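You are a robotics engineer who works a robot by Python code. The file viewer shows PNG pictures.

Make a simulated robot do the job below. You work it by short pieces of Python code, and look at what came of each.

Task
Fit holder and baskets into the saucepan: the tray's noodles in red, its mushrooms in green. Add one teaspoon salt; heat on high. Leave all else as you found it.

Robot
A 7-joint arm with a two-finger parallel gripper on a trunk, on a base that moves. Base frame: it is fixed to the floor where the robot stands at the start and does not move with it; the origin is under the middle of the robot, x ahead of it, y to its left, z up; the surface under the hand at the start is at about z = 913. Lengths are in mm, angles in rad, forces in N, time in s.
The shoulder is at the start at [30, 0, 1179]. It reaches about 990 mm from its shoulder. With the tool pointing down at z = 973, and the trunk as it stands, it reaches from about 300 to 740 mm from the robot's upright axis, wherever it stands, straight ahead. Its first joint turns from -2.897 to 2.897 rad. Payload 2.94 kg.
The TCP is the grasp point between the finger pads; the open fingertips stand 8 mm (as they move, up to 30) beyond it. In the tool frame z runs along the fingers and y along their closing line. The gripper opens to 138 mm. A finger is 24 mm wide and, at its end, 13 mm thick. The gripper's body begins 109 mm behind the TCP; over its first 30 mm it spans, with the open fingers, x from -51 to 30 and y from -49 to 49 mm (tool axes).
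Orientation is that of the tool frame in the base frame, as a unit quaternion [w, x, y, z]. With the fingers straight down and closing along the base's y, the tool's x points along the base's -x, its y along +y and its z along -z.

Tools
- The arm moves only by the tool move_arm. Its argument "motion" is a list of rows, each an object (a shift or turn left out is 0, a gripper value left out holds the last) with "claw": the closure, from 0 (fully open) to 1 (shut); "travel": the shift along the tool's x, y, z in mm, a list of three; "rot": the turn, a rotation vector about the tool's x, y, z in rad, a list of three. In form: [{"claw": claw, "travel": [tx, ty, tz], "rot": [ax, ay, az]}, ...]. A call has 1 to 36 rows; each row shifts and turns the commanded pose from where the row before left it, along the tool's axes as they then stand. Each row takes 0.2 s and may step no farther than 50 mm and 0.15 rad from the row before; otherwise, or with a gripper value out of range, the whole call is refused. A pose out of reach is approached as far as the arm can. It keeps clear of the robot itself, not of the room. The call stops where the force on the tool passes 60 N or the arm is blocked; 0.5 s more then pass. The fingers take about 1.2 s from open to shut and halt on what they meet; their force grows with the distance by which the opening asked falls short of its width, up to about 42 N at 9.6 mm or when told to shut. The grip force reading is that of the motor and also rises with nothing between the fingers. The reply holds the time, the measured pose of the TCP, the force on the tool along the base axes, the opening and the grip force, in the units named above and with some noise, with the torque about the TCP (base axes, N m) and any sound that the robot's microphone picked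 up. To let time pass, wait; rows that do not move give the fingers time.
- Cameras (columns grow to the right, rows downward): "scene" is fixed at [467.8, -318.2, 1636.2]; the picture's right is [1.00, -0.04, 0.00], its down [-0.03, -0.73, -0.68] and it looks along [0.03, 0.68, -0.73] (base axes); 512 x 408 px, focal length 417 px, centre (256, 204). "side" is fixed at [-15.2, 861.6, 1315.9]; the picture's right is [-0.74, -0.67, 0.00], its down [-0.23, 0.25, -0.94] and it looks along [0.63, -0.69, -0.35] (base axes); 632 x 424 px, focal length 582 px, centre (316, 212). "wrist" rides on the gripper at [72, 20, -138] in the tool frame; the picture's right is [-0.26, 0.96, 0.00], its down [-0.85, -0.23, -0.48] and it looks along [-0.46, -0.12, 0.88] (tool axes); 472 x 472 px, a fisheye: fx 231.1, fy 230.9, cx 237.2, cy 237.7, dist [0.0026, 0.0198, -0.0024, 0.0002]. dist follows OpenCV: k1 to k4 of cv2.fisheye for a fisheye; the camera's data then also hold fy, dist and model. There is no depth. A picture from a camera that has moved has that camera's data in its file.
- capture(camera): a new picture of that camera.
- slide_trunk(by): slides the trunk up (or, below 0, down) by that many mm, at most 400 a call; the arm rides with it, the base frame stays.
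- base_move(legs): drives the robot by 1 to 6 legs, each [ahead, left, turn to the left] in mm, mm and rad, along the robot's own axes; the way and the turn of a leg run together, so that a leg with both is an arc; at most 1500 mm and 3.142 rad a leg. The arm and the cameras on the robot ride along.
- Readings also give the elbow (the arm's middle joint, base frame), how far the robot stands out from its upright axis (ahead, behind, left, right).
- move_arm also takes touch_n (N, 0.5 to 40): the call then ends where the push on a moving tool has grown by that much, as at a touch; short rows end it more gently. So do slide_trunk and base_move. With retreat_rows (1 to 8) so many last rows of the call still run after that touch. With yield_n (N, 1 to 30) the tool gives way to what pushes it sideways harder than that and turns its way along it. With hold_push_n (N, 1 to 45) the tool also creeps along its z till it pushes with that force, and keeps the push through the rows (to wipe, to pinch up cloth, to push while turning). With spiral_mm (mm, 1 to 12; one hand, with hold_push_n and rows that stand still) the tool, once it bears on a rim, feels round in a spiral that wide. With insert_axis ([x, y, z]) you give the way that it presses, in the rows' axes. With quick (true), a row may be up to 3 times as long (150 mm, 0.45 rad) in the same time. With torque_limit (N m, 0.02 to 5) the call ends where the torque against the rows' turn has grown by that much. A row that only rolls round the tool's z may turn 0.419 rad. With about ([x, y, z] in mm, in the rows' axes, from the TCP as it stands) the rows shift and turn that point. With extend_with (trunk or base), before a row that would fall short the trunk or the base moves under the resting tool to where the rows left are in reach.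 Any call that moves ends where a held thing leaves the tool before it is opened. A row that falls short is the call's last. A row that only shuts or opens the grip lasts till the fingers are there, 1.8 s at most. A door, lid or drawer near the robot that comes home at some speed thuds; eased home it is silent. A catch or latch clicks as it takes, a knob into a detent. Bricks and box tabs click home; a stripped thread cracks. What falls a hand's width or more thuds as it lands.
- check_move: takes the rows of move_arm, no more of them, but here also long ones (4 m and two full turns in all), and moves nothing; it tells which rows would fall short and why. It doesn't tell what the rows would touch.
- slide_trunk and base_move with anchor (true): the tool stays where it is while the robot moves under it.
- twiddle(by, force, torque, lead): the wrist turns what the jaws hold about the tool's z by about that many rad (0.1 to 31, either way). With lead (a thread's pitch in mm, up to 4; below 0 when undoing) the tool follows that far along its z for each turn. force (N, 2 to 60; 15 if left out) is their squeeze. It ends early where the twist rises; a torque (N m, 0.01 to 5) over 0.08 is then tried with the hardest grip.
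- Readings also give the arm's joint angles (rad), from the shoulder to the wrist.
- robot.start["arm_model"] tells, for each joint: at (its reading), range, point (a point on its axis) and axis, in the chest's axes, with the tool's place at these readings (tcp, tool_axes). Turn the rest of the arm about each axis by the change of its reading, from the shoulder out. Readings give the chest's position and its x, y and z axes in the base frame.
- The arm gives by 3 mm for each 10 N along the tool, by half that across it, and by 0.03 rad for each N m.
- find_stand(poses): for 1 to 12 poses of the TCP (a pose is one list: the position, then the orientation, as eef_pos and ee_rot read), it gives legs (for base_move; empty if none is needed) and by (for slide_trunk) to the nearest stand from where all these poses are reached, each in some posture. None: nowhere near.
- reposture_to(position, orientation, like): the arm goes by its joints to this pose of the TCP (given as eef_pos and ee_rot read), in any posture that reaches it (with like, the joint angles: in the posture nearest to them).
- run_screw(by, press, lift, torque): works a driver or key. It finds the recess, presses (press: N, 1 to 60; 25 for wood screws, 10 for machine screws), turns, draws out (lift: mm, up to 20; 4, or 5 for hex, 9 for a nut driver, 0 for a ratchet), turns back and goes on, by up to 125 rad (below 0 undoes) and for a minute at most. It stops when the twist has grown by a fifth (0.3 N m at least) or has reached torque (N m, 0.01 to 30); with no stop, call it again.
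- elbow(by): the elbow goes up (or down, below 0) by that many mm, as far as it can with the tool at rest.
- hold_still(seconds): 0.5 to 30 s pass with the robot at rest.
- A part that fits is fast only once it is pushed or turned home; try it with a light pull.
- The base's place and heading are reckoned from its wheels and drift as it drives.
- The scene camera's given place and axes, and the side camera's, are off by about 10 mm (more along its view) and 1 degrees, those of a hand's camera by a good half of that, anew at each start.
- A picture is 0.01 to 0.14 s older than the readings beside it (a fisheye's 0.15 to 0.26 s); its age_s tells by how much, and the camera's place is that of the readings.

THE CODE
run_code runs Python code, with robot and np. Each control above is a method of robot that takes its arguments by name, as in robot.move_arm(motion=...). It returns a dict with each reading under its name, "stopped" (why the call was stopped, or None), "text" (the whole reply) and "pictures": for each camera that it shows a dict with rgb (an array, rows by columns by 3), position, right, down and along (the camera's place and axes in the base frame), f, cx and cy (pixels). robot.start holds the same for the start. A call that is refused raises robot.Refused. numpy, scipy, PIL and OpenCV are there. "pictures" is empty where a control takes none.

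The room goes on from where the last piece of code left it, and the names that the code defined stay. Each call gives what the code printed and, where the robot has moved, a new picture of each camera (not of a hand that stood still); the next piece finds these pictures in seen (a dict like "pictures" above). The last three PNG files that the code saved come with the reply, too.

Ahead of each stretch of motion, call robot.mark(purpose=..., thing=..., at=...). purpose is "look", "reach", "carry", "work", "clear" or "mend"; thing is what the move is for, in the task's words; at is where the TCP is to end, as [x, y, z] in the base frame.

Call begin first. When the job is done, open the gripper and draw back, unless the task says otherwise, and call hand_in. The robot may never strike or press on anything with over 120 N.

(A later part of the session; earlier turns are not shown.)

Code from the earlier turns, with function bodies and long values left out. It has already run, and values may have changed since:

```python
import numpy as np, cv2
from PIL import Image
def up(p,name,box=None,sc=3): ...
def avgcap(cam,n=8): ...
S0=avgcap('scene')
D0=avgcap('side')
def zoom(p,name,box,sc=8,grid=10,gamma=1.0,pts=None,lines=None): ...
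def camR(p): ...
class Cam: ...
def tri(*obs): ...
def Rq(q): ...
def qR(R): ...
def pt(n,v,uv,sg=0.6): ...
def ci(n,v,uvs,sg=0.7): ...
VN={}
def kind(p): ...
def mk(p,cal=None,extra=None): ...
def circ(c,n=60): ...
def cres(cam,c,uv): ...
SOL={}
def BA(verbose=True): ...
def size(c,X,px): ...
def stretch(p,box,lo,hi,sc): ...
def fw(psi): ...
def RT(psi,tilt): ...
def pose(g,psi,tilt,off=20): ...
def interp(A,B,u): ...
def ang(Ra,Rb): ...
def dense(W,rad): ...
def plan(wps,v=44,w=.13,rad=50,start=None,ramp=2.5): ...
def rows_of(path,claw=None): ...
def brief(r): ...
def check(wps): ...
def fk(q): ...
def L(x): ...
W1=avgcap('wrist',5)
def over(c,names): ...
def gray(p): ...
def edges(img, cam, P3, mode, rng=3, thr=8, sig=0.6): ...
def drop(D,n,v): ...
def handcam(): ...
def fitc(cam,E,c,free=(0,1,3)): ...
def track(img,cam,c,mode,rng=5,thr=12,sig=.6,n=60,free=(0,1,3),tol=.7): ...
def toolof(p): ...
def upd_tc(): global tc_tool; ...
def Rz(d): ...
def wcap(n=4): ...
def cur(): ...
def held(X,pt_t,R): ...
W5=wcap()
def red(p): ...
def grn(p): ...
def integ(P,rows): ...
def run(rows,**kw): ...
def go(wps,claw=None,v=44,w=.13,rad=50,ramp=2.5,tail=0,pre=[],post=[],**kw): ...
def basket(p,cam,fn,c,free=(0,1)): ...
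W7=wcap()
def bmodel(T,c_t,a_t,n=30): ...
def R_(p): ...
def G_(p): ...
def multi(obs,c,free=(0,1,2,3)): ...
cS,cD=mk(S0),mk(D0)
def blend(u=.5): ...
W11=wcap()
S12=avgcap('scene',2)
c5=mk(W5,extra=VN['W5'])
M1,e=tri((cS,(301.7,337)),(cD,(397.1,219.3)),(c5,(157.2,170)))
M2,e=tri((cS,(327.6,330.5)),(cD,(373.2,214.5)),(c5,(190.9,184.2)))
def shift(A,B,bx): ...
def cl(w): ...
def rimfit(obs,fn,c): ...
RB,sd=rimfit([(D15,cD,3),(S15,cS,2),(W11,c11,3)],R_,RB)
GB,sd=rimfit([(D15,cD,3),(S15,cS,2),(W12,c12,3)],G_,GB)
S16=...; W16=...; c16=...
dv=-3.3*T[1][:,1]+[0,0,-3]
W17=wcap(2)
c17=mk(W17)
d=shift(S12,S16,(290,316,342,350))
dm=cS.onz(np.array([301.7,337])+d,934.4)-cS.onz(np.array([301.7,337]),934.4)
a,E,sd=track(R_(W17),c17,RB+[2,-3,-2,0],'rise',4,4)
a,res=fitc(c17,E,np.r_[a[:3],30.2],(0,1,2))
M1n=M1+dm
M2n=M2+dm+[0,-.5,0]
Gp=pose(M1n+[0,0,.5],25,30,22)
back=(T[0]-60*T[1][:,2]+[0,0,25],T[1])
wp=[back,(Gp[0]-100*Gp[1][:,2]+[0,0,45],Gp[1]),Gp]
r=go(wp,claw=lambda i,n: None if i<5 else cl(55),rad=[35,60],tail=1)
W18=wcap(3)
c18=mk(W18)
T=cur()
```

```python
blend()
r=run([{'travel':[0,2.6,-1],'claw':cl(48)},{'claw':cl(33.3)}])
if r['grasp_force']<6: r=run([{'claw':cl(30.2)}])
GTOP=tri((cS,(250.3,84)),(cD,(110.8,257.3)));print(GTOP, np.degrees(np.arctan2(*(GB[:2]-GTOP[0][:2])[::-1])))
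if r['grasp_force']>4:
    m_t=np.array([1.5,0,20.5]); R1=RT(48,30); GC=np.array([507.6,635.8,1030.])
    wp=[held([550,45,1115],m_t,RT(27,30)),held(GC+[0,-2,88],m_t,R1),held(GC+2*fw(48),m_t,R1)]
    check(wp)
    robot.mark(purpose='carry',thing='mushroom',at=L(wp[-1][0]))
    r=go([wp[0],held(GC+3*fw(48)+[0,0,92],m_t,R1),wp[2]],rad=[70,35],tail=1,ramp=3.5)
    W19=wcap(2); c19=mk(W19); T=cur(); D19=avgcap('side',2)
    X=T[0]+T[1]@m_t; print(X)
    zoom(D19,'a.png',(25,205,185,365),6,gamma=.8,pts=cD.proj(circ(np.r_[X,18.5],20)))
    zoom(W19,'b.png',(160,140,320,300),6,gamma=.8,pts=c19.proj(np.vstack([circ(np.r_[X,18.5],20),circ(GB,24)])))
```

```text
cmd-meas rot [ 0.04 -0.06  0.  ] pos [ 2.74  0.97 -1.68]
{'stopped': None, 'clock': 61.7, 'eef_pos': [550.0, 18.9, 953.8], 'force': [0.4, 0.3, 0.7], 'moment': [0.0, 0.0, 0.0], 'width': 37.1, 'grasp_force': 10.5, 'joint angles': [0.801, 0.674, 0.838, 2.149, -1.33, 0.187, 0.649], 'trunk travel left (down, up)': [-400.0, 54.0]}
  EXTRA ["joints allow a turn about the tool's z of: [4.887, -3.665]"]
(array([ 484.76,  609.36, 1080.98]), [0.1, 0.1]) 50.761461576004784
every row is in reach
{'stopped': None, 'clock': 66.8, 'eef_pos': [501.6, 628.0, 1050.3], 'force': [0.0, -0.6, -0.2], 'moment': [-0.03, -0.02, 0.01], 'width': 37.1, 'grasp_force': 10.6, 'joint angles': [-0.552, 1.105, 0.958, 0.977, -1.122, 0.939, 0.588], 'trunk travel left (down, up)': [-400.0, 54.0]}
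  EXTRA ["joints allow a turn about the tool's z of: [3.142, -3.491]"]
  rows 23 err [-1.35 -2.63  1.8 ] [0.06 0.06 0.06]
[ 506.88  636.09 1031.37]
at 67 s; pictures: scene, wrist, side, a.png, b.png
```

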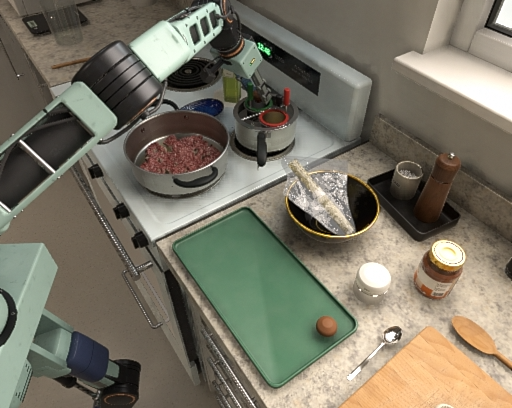

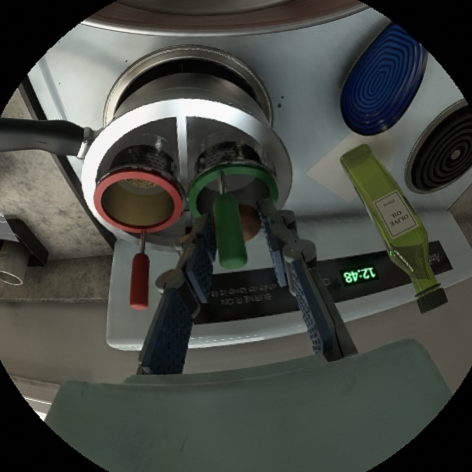

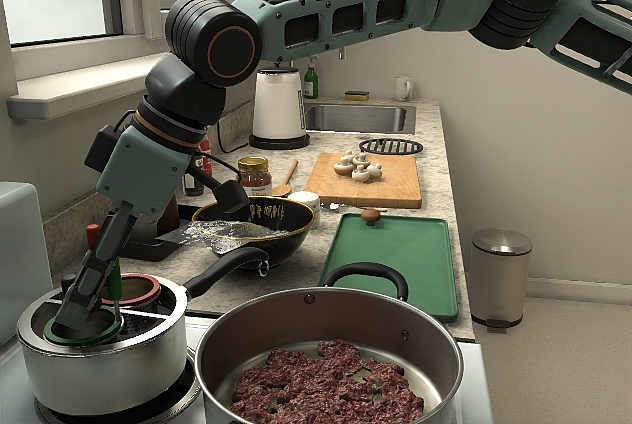

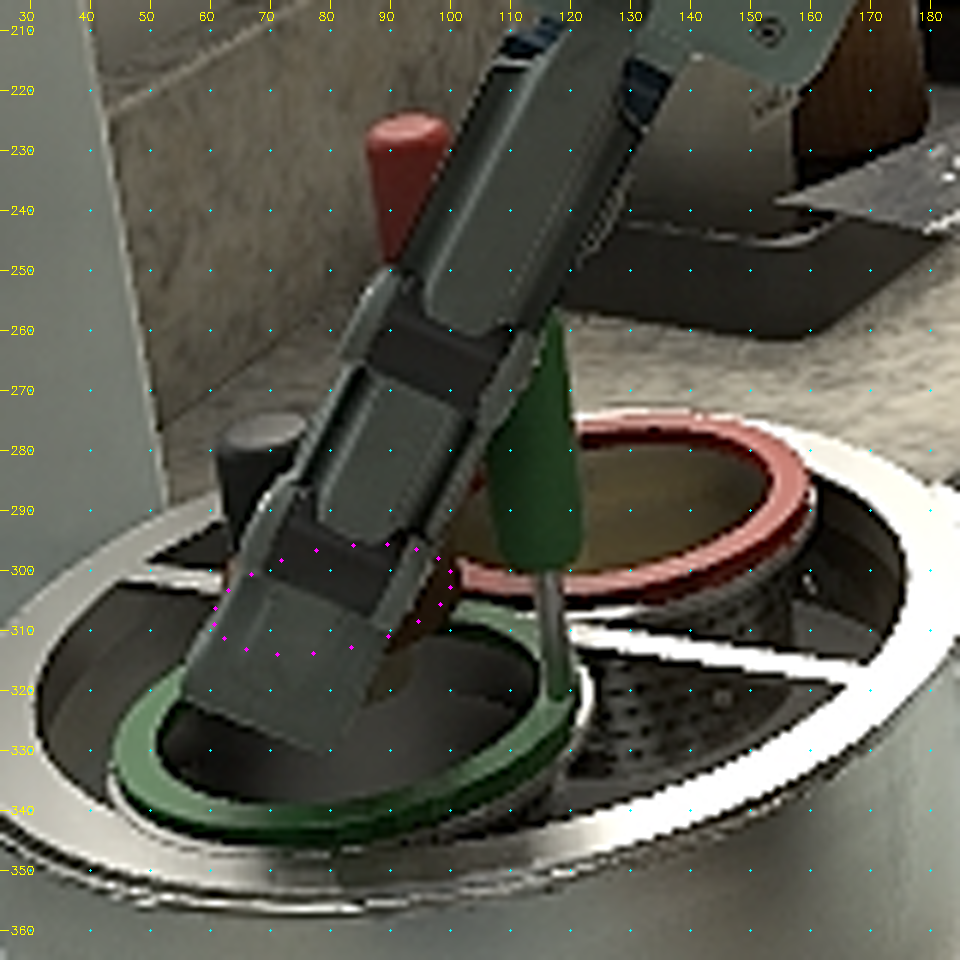

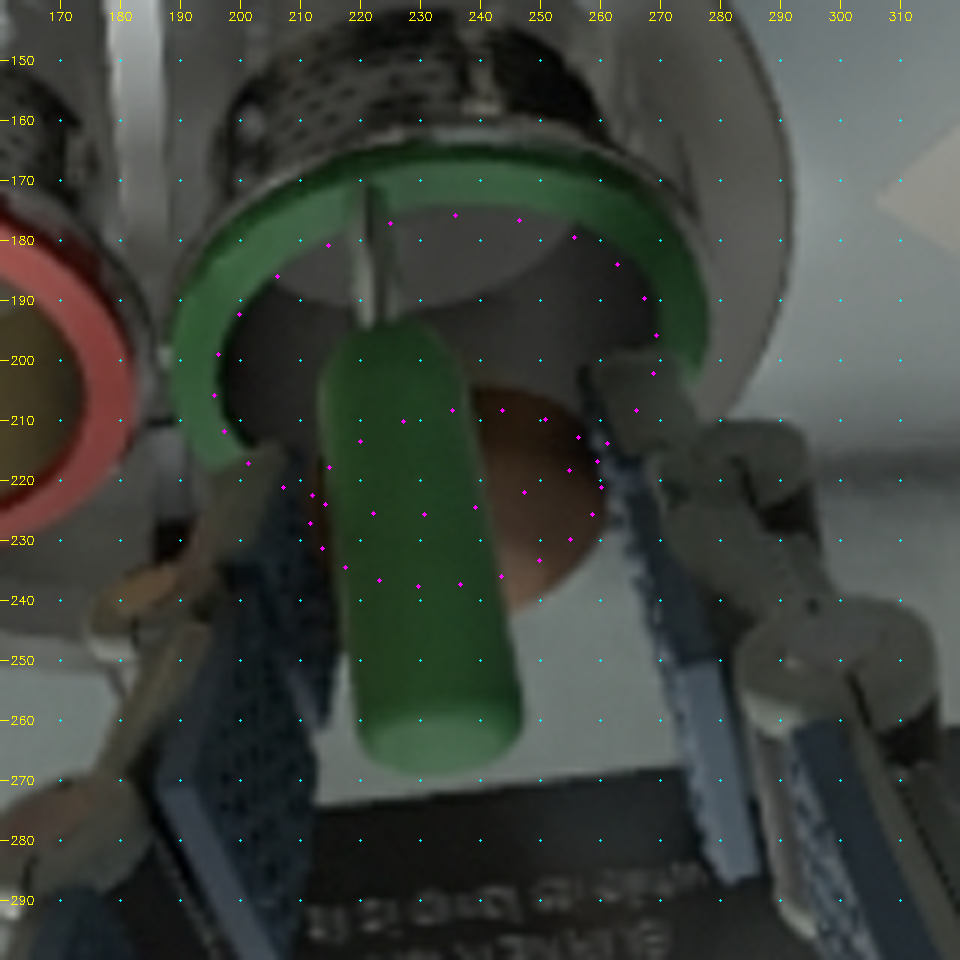

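```python
blend(); T=cur(); DROP=T
Gp=pose(M2n+[0,0,1],-35,30,21.5); Gp=(Gp[0]+[-1,1,0],Gp[1])
back=(T[0]+[-3,-3,92],T[1])
wp=[back,(Gp[0]-90*Gp[1][:,2]+[0,0,60],Gp[1]),Gp]
check(wp)
robot.mark(purpose='clear',thing='mushroom',at=L(back[0]))
r=run([{'claw':cl(48)},{'travel':[0,0,0]}])
robot.mark(purpose='reach',thing='mushroom',at=L(Gp[0]))
r=go(wp,rad=[28,60],tail=1,ramp=3.5)
W20=wcap(5); c20=mk(W20); T=cur(); print(T[1].T@(M2n-T[0]))
zoom(W20,'a.png',(140,170,340,320),7,grid=10,gamma=.8,pts=c20.proj(circ(np.r_[M2n,18.5],30)))
```

```text
cmd-meas rot [ 0.05 -0.05  0.21] pos [-2.05 -1.24  1.35]
every row is in reach
{'stopped': None, 'clock': 67.5, 'eef_pos': [501.5, 627.9, 1050.4], 'force': [0.1, 1.0, 0.3], 'moment': [0.04, -0.01, 0.0], 'width': 47.9, 'grasp_force': 0.1, 'joint angles': [-0.552, 1.105, 0.958, 0.977, -1.122, 0.939, 0.588], 'trunk travel left (down, up)': [-400.0, 54.0]}
  EXTRA ['mean force: [0.02, 0.05, 0.11]', "joints allow a turn about the tool's z of: [3.142, -3.491]"]
{'stopped': None, 'clock': 72.4, 'eef_pos': [596.6, 40.4, 953.5], 'force': [-0.4, 0.4, -0.4], 'moment': [0.02, 0.02, -0.02], 'width': 47.9, 'grasp_force': 0.0, 'joint angles': [0.108, 0.674, 0.459, 1.894, -1.304, 0.682, 1.908], 'trunk travel left (down, up)': [-400.0, 54.0]}
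  EXTRA ["joints allow a turn about the tool's z of: [2.967, -4.887]"]
  rows 22 err [ 0.25  1.73 -0.45] [-0.16  0.06  0.15]
[-2.16 -2.17 22.52]
at 72 s; pictures: scene, wrist, side, a.png
```

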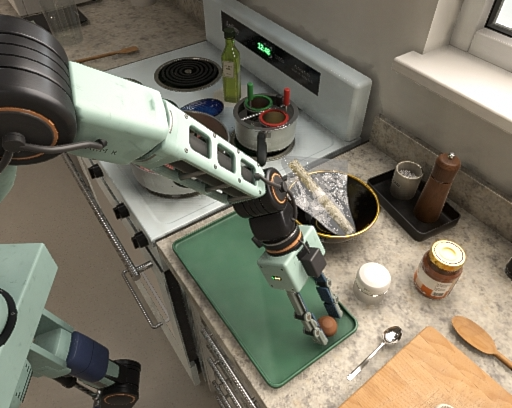

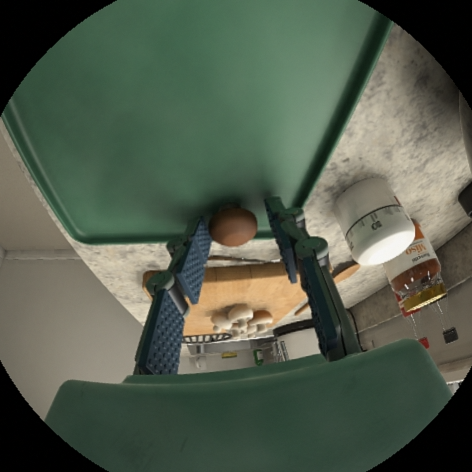

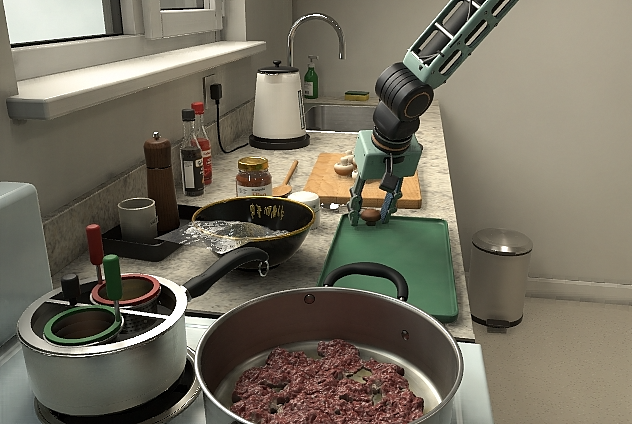

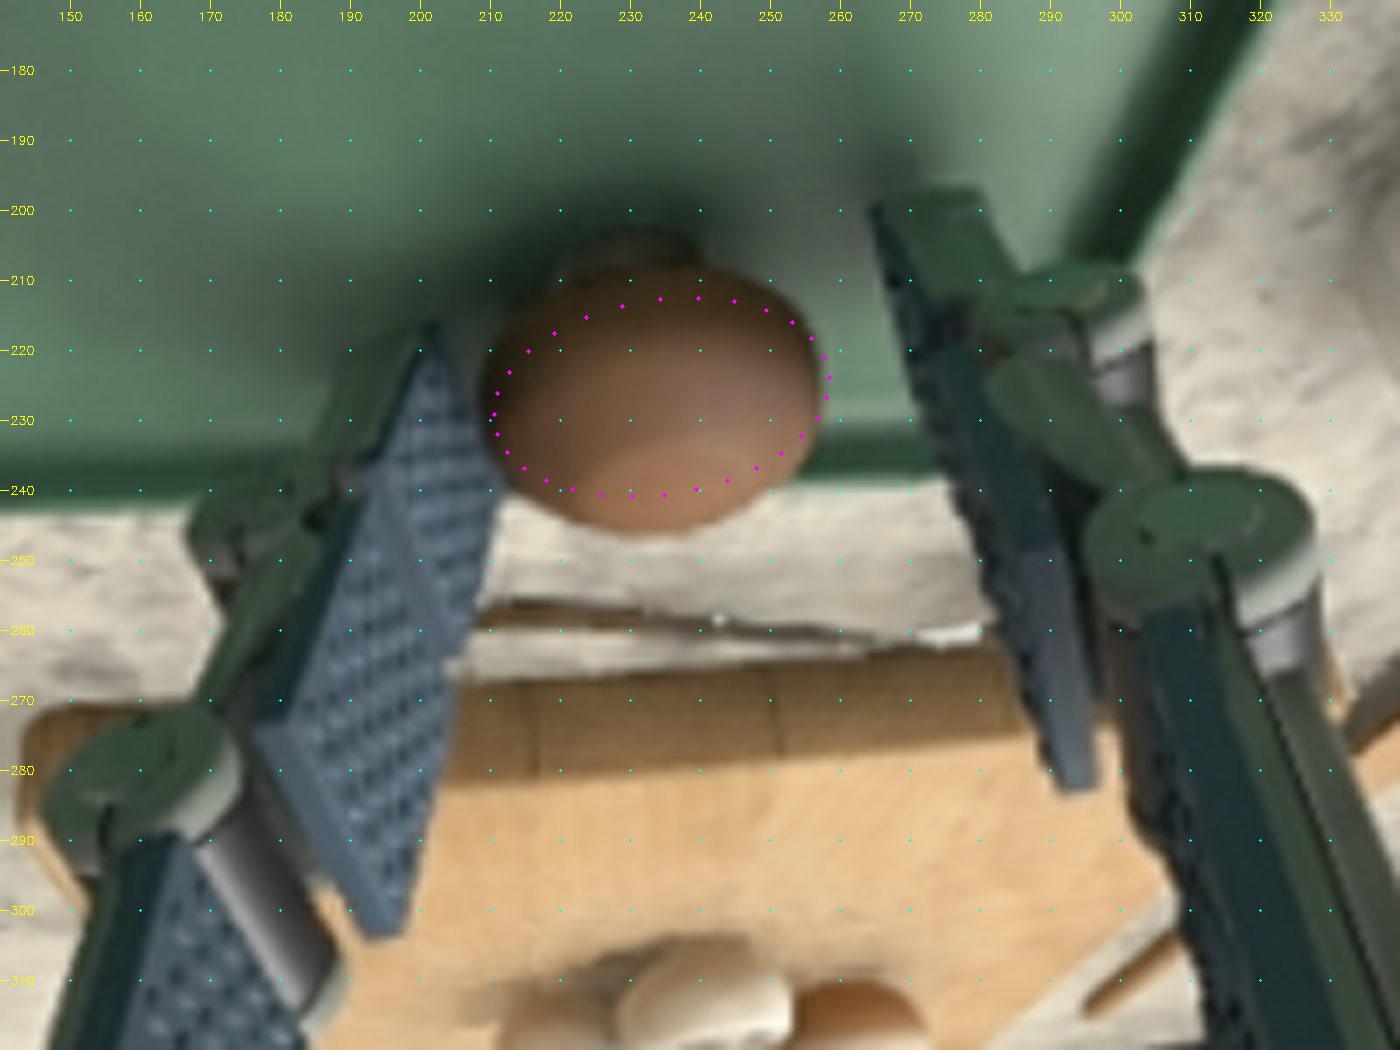

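```python
blend()
r=run([{'travel':[-2,-2.8,1],'claw':cl(44)},{'claw':cl(33.3)}])
if r['grasp_force']>4:
    m_t=np.array([0,0,21.5]); R1=RT(49,30); GC=np.array([507.6,635.8,1029.])
    wp=[held([595,55,1118],m_t,RT(-28,30)),held(GC+3*fw(48)+[0,0,94],m_t,R1),held(GC+1*fw(48),m_t,R1)]
    robot.mark(purpose='carry',thing='mushroom',at=L(wp[-1][0]))
    r=go(wp,rad=[70,35],tail=1,ramp=3.5)
    W21=wcap(2); c21=mk(W21); T=cur(); D21=avgcap('side',6); S21=avgcap('scene',6)
    X=T[0]+T[1]@m_t; print(X)
    zoom(W21,'b.png',(160,140,320,300),6,gamma=.8,pts=c21.proj(np.vstack([circ(np.r_[X,18.5],20),circ(GB,24)])))
    zoom(D21,'a.png',(312,190,402,225),16,grid=5)
```

```text
cmd-meas rot [-0.09  0.05  0.14] pos [ 0.29  2.15 -1.2 ]
{'stopped': None, 'clock': 73.1, 'eef_pos': [596.3, 36.8, 954.6], 'force': [0.5, -0.7, -0.6], 'moment': [-0.02, 0.01, 0.02], 'width': 37.3, 'grasp_force': 12.4, 'joint angles': [0.134, 0.677, 0.483, 1.897, -1.319, 0.691, 1.909], 'trunk travel left (down, up)': [-400.0, 54.0]}
  EXTRA ["joints allow a turn about the tool's z of: [2.967, -4.887]"]
{'stopped': None, 'clock': 78.1, 'eef_pos': [502.0, 629.6, 1045.6], 'force': [0.5, -0.1, 0.1], 'moment': [0.01, -0.01, -0.01], 'width': 37.3, 'grasp_force': 13.1, 'joint angles': [-0.55, 1.107, 0.951, 0.986, -1.119, 0.925, 0.579], 'trunk travel left (down, up)': [-400.0, 54.0]}
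  EXTRA ["joints allow a turn about the tool's z of: [3.142, -3.491]"]
  rows 23 err [ 0.78  1.17 -2.02] [ 0.13  0.   -0.15]
[ 508.6   636.8  1027.72]
at 78 s; pictures: scene, wrist, side, b.png, a.png
```

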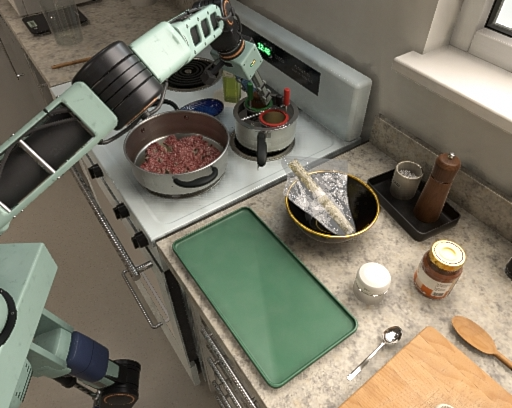

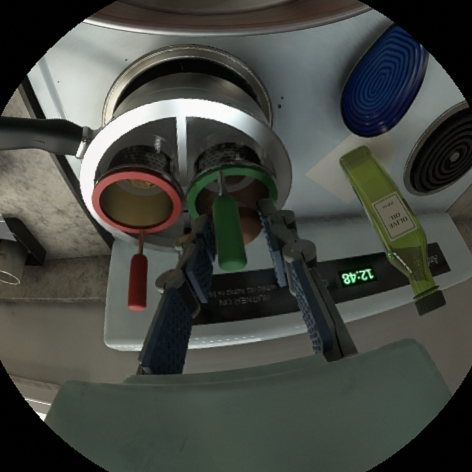

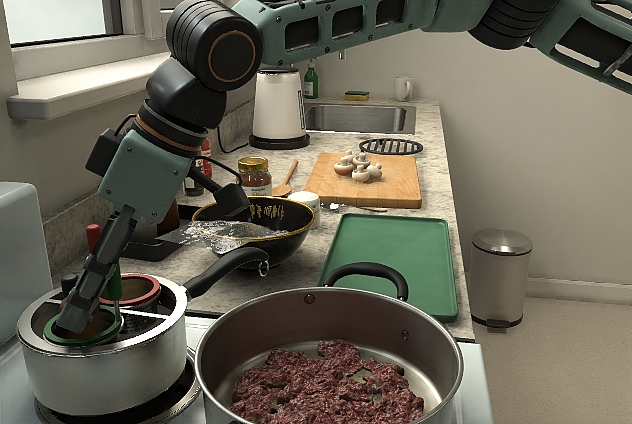

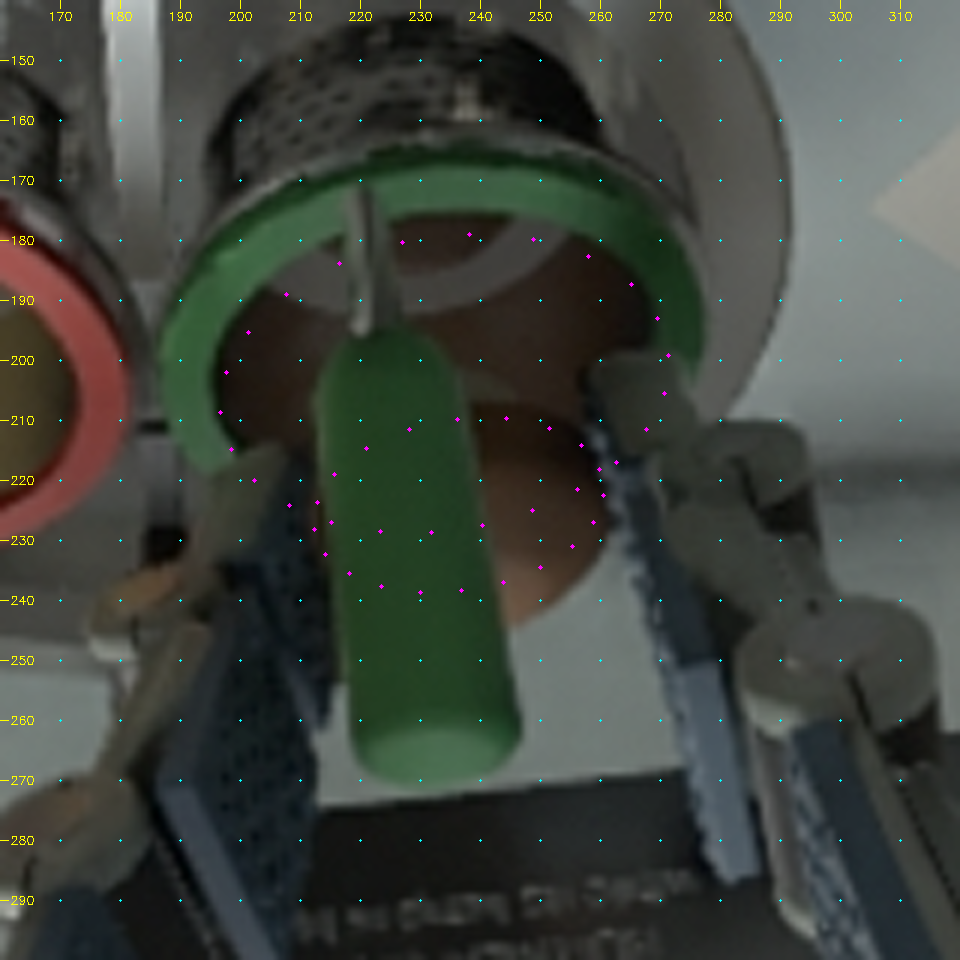

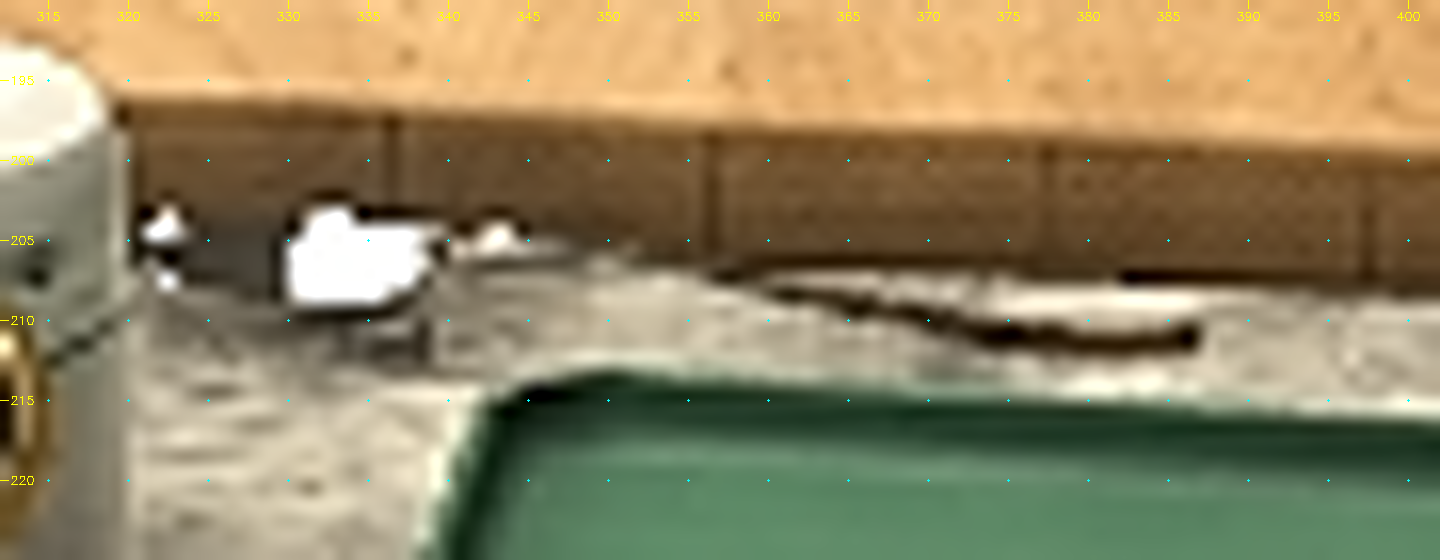

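```python
robot.mark(purpose='clear',thing='mushroom',at=L(T[0]+[0,0,92]))
r=run([{'claw':cl(48)},{'travel':[0,0,0]}])
W22=wcap(2)
E1,e=tri((cS,(348.3,379.3)),(cD,(387,211.2)),(c5,(162.5,207.3)));print('end',E1,e)
B1,e=tri((cS,(392.8,334.8)),(cD,(330.2,205.8)));print('bowl',B1,e)
u=(B1-E1)*[1,1,0];u/=np.linalg.norm(u); psiS=np.degrees(np.arctan2(u[1],u[0])); print(psiS); lft=fw(psiS+90)
def onpl(c,uv,P,n): d=c.ray(np.array(uv,float)); return c.t+d*((P-c.t)@n/(d@n))
for nm,c,uvs in(('D',cD,[(387,211.2),(381,211.6),(375,211.2),(370,210),(365,209),(360,208),(355,207),(348,206),(343,205.3),(339,205.3),(321,205)]),('W5',c5,[(162.5,207.3),(170,207),(180,208),(190,210.3),(200,213),(210,215.5),(218,216.3),(247,215.5)]),('W20',c20,[(209,258),(220,257.6),(235,258.6),(250,260),(265,261),(277,261)])):
    print(nm,[(round((onpl(c,q,E1,lft)-E1)@u,1),round(onpl(c,q,E1,lft)[2],1)) for q in uvs])
def ortho(p,cam,O,ux,uy,xr,yr,sc=8,gamma=1.,name=None):
    xs=np.arange(xr[0],xr[1],1/sc);ys=np.arange(yr[1],yr[0],-1/sc)
    X=O+xs[None,:,None]*ux+ys[:,None,None]*uy; uv=(cam.proj(X)-.5).astype(np.float32)
    im=cv2.remap(p['rgb'],uv[...,0],uv[...,1],cv2.INTER_CUBIC); im=(255*(im/255.)**gamma).astype(np.uint8)
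    st=10 if sc>=4 else 50
    for x in range(int(np.ceil(xr[0]/st))*st,int(xr[1]),st):
        cv2.putText(im,str(x),(int((x-xr[0])*sc)-10,14),0,.4,(255,255,0),1)
        for y in range(int(np.ceil(yr[0]/st))*st,int(yr[1]),st):
            cv2.circle(im,(int((x-xr[0])*sc),int((yr[1]-y)*sc)),1,(0,255,255),-1); cv2.putText(im,str(y),(2,int((yr[1]-y)*sc)+4),0,.4,(255,255,0),1)
    if name: Image.fromarray(im).save(name)
    return im
ortho(S21,cS,np.r_[E1[:2],921],u,lft,(-30,160),(-55,45),7,name='a.png')
PN=32.5; nn=fw(PN); ll=fw(PN+90)
ortho(S21,cS,np.array([0,0,913.]),-ll,nn,(-350,600),(250,1050),1.5,gamma=.8,name='b.png')
zoom(S21,'c.png',(380,150,435,205),20,grid=5,gamma=.7,pts=cS.proj(np.vstack([circ(np.r_[SOL['saltc'][:2],z,27],30) for z in(989,965)])))
print(SOL['saltc'],SOL['mill'])
```

```text
{'stopped': None, 'clock': 78.8, 'eef_pos': [502.0, 629.5, 1045.8], 'force': [-0.3, -1.1, 1.2], 'moment': [0.03, 0.01, -0.01], 'width': 47.8, 'grasp_force': 0.1, 'joint angles': [-0.55, 1.107, 0.951, 0.984, -1.119, 0.927, 0.578], 'trunk travel left (down, up)': [-400.0, 54.0]}
  EXTRA ['mean force: [0.06, 0.12, -0.21]', "joints allow a turn about the tool's z of: [3.142, -3.491]"]
end [631.13 -55.77 914.42] [0.9, 0.4, 1.3]
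bowl [722.52  16.15 922.78] [1.1, 1.1]
38.19751183976793
D [(np.float64(0.4), np.float64(914.3)), (np.float64(12.4), np.float64(913.0)), (np.float64(24.5), np.float64(913.5)), (np.float64(34.6), np.float64(915.8)), (np.float64(44.8), np.float64(917.6)), (np.float64(54.9), np.float64(919.4)), (np.float64(65.1), np.float64(921.2)), (np.float64(79.3), np.float64(922.9)), (np.float64(89.4), np.float64(924.1)), (np.float64(97.5), np.float64(923.8)), (np.float64(134.1), np.float64(923.3))]
W5 [(np.float64(-1.2), np.float64(914.1)), (np.float64(10.3), np.float64(912.8)), (np.float64(25.9), np.float64(913.6)), (np.float64(41.4), np.float64(916.9)), (np.float64(57.0), np.float64(920.9)), (np.float64(72.7), np.float64(924.5)), (np.float64(85.7), np.float64(925.1)), (np.float64(136.3), np.float64(919.6))]
W20 [(np.float64(12.6), np.float64(913.4)), (np.float64(24.9), np.float64(914.1)), (np.float64(41.4), np.float64(917.0)), (np.float64(57.9), np.float64(920.5)), (np.float64(74.6), np.float64(923.5)), (np.float64(88.5), np.float64(925.1))]
[839.85 377.46 989.75] [ 876.32  305.44 1092.17]
at 79 s; pictures: scene, wrist, side, a.png, b.png, c.png
```

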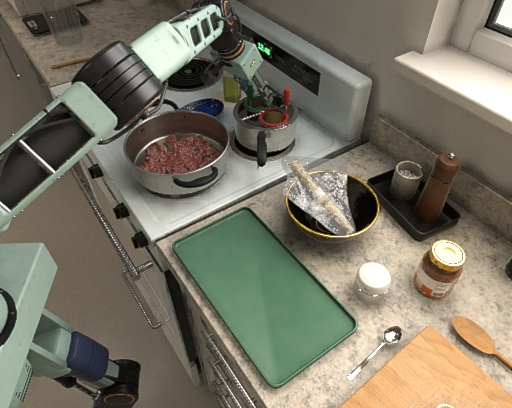

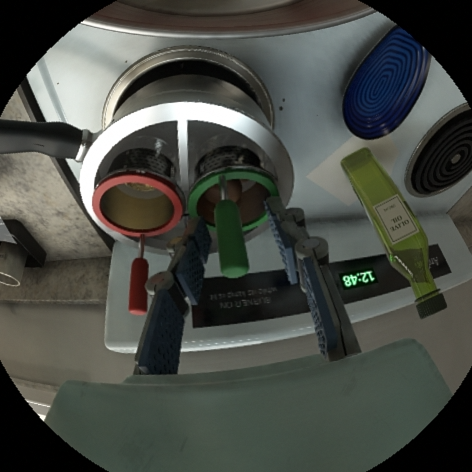

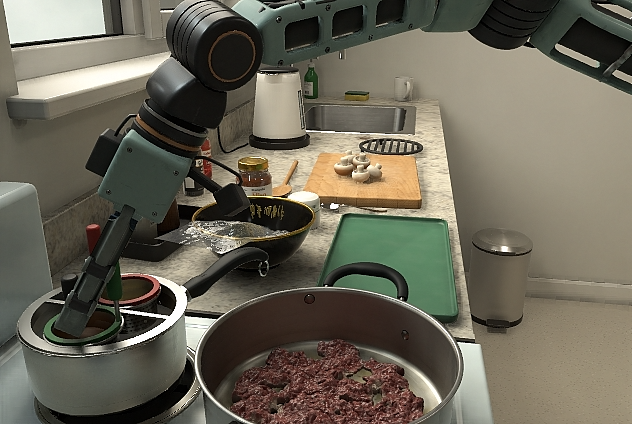

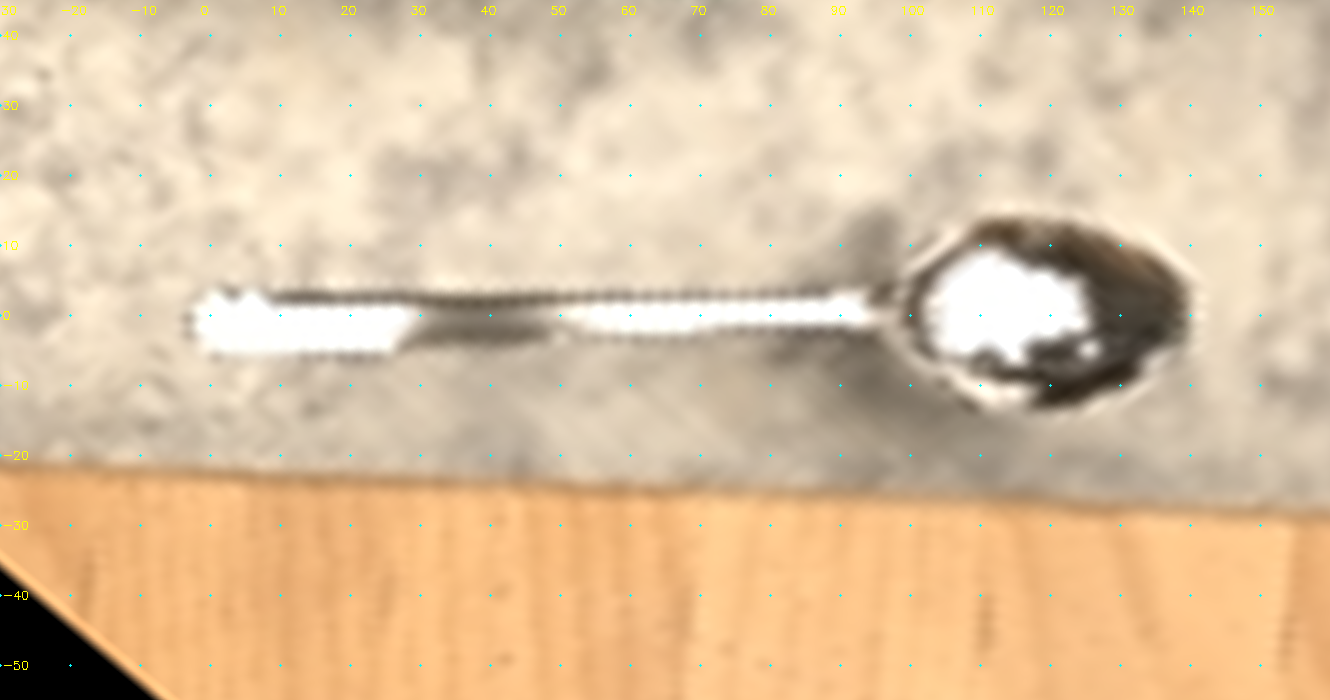

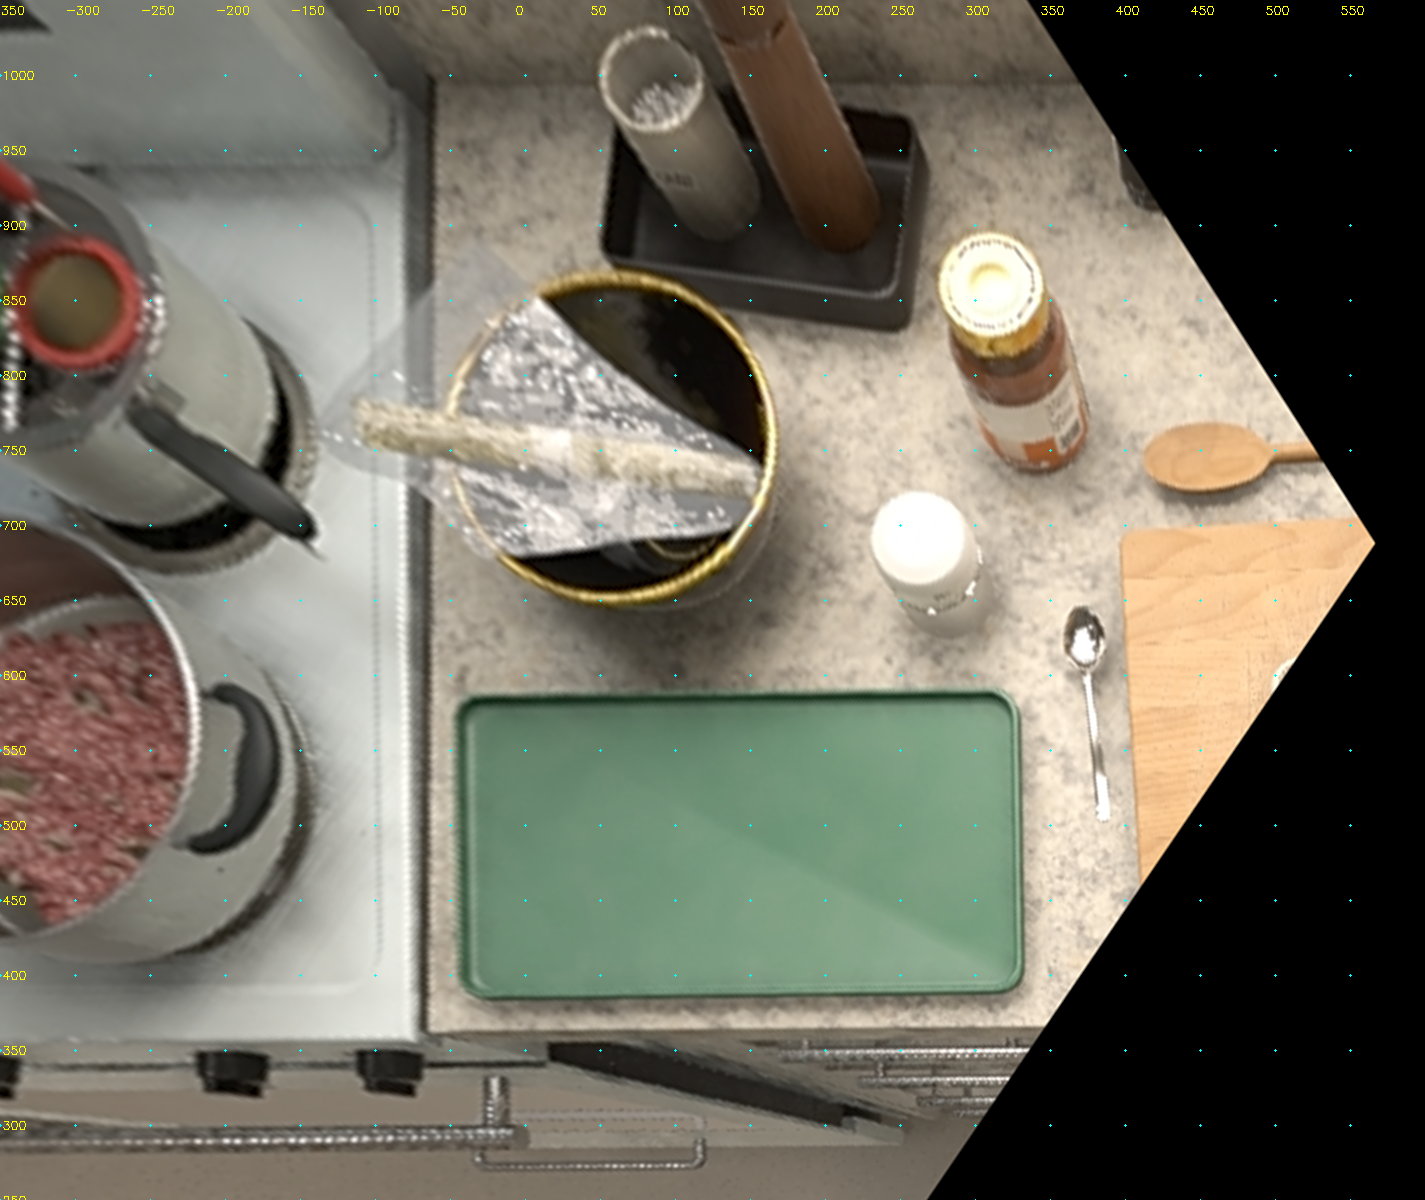

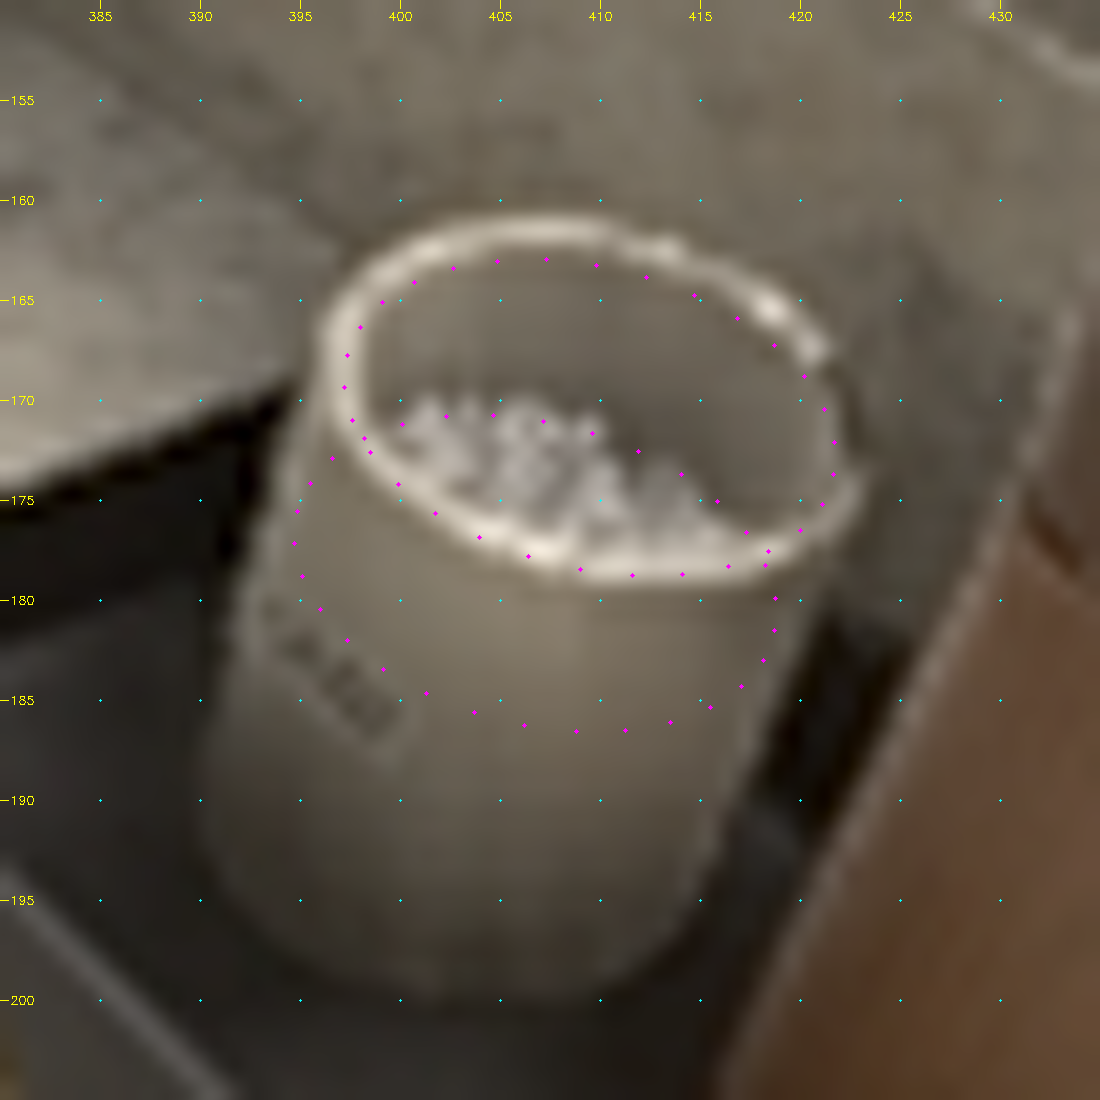

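```python
def yel(p): a=p['f32']; return a[...,0]+a[...,1]*.5-a[...,2]
c11=mk(W11);c16=mk(W16);c7=mk(W7);c1=mk(W1,extra=VN['W1'])
bw=multi([(cS,np.array([(286.5,203),(300,224),(335,236.5),(360,231),(378.5,207),(367,184),(348,175)])),(cD,np.array([(192.5,219),(210,205),(250,197.3),(290,200),(314.5,215),(300,229),(260,239),(220,236.7)]))],[649,274,985,100]);print('bowl',bw); BW=bw[0]
print('wrap corner',tri((cS,(347.5,161)),(cD,(154,238.5)),(c7,(48.5,123.5))))
print('sill',tri((cS,(395,59.5)),(cD,(49,101))))
SC=np.r_[SOL['saltc'],29]
O=[(cam,track(gray(p),cam,SC,'ridge',3,4)[1]) for p,cam in((S0,cS),(D0,cD),(W5,c5),(W16,c16),(W11,c11))]
print('salt rim',multi(O,SC),multi(O[:3],SC),multi(O[2:],SC))
zoom(W16,'a.png',(0,100,160,310),6,gamma=.7)
zoom(S0,'b.png',(270,145,390,245),9,gamma=.9)
zoom(D0,'c.png',(145,185,325,285),7,gamma=.9)
Gs=pose(np.r_[SC[:2],975],15,43,18)
T=cur()
check([(T[0]+[0,0,92],T[1]),(Gs[0]+[-40,0,90],Gs[1]),Gs])
check([(T[0]+[0,0,92],T[1]),pose(np.r_[SC[:2],1005]-36*fw(25),25,5,29)])
ch=handcam()
for uv,x in [((260,203.5),12),((243,206.5),12),((277.5,219),13),((266,218.5),13),((293,256),14),((276,254),14)]:
    d=ch.ray(np.array(uv)); print(uv,ch.t+d*(x-ch.t[0])/d[0])
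```

```text
bowl (array([647.76, 283.73, 992.74,  95.53]), np.float64(0.5))
wrap corner (array([710.03, 426.95, 980.2 ]), [0.9, 0.6, 1.0])
sill (array([ 795.95,  515.6 , 1186.13]), [1.0, 1.0])
salt rim (array([840.32, 377.27, 989.4 ,  28.32]), np.float64(0.67)) (array([840.48, 377.11, 990.22,  28.13]), np.float64(0.52)) (array([841.31, 376.96, 988.27,  28.53]), np.float64(0.46))
every row is in reach
would fall short: row 2 (row 2: the arm is stretched; short by 257.0 mm and 0.367 rad; no clear posture reaches the last pose from here; it does with the base 141.0 mm ahead and 141.0 to the left; with extend_with the robot looks for a place from which the rows are in reach)
(260, 203.5) [12.   21.15 22.69]
(243, 206.5) [12.    8.3  25.36]
(277.5, 219) [ 13.    28.77 -12.7 ]
(266, 218.5) [13.   22.26 -8.07]
(293, 256) [ 14.    29.15 -54.97]
(276, 254) [ 14.    22.25 -50.29]
at 79 s; pictures: scene, wrist, side, a.png, b.png, c.png
```

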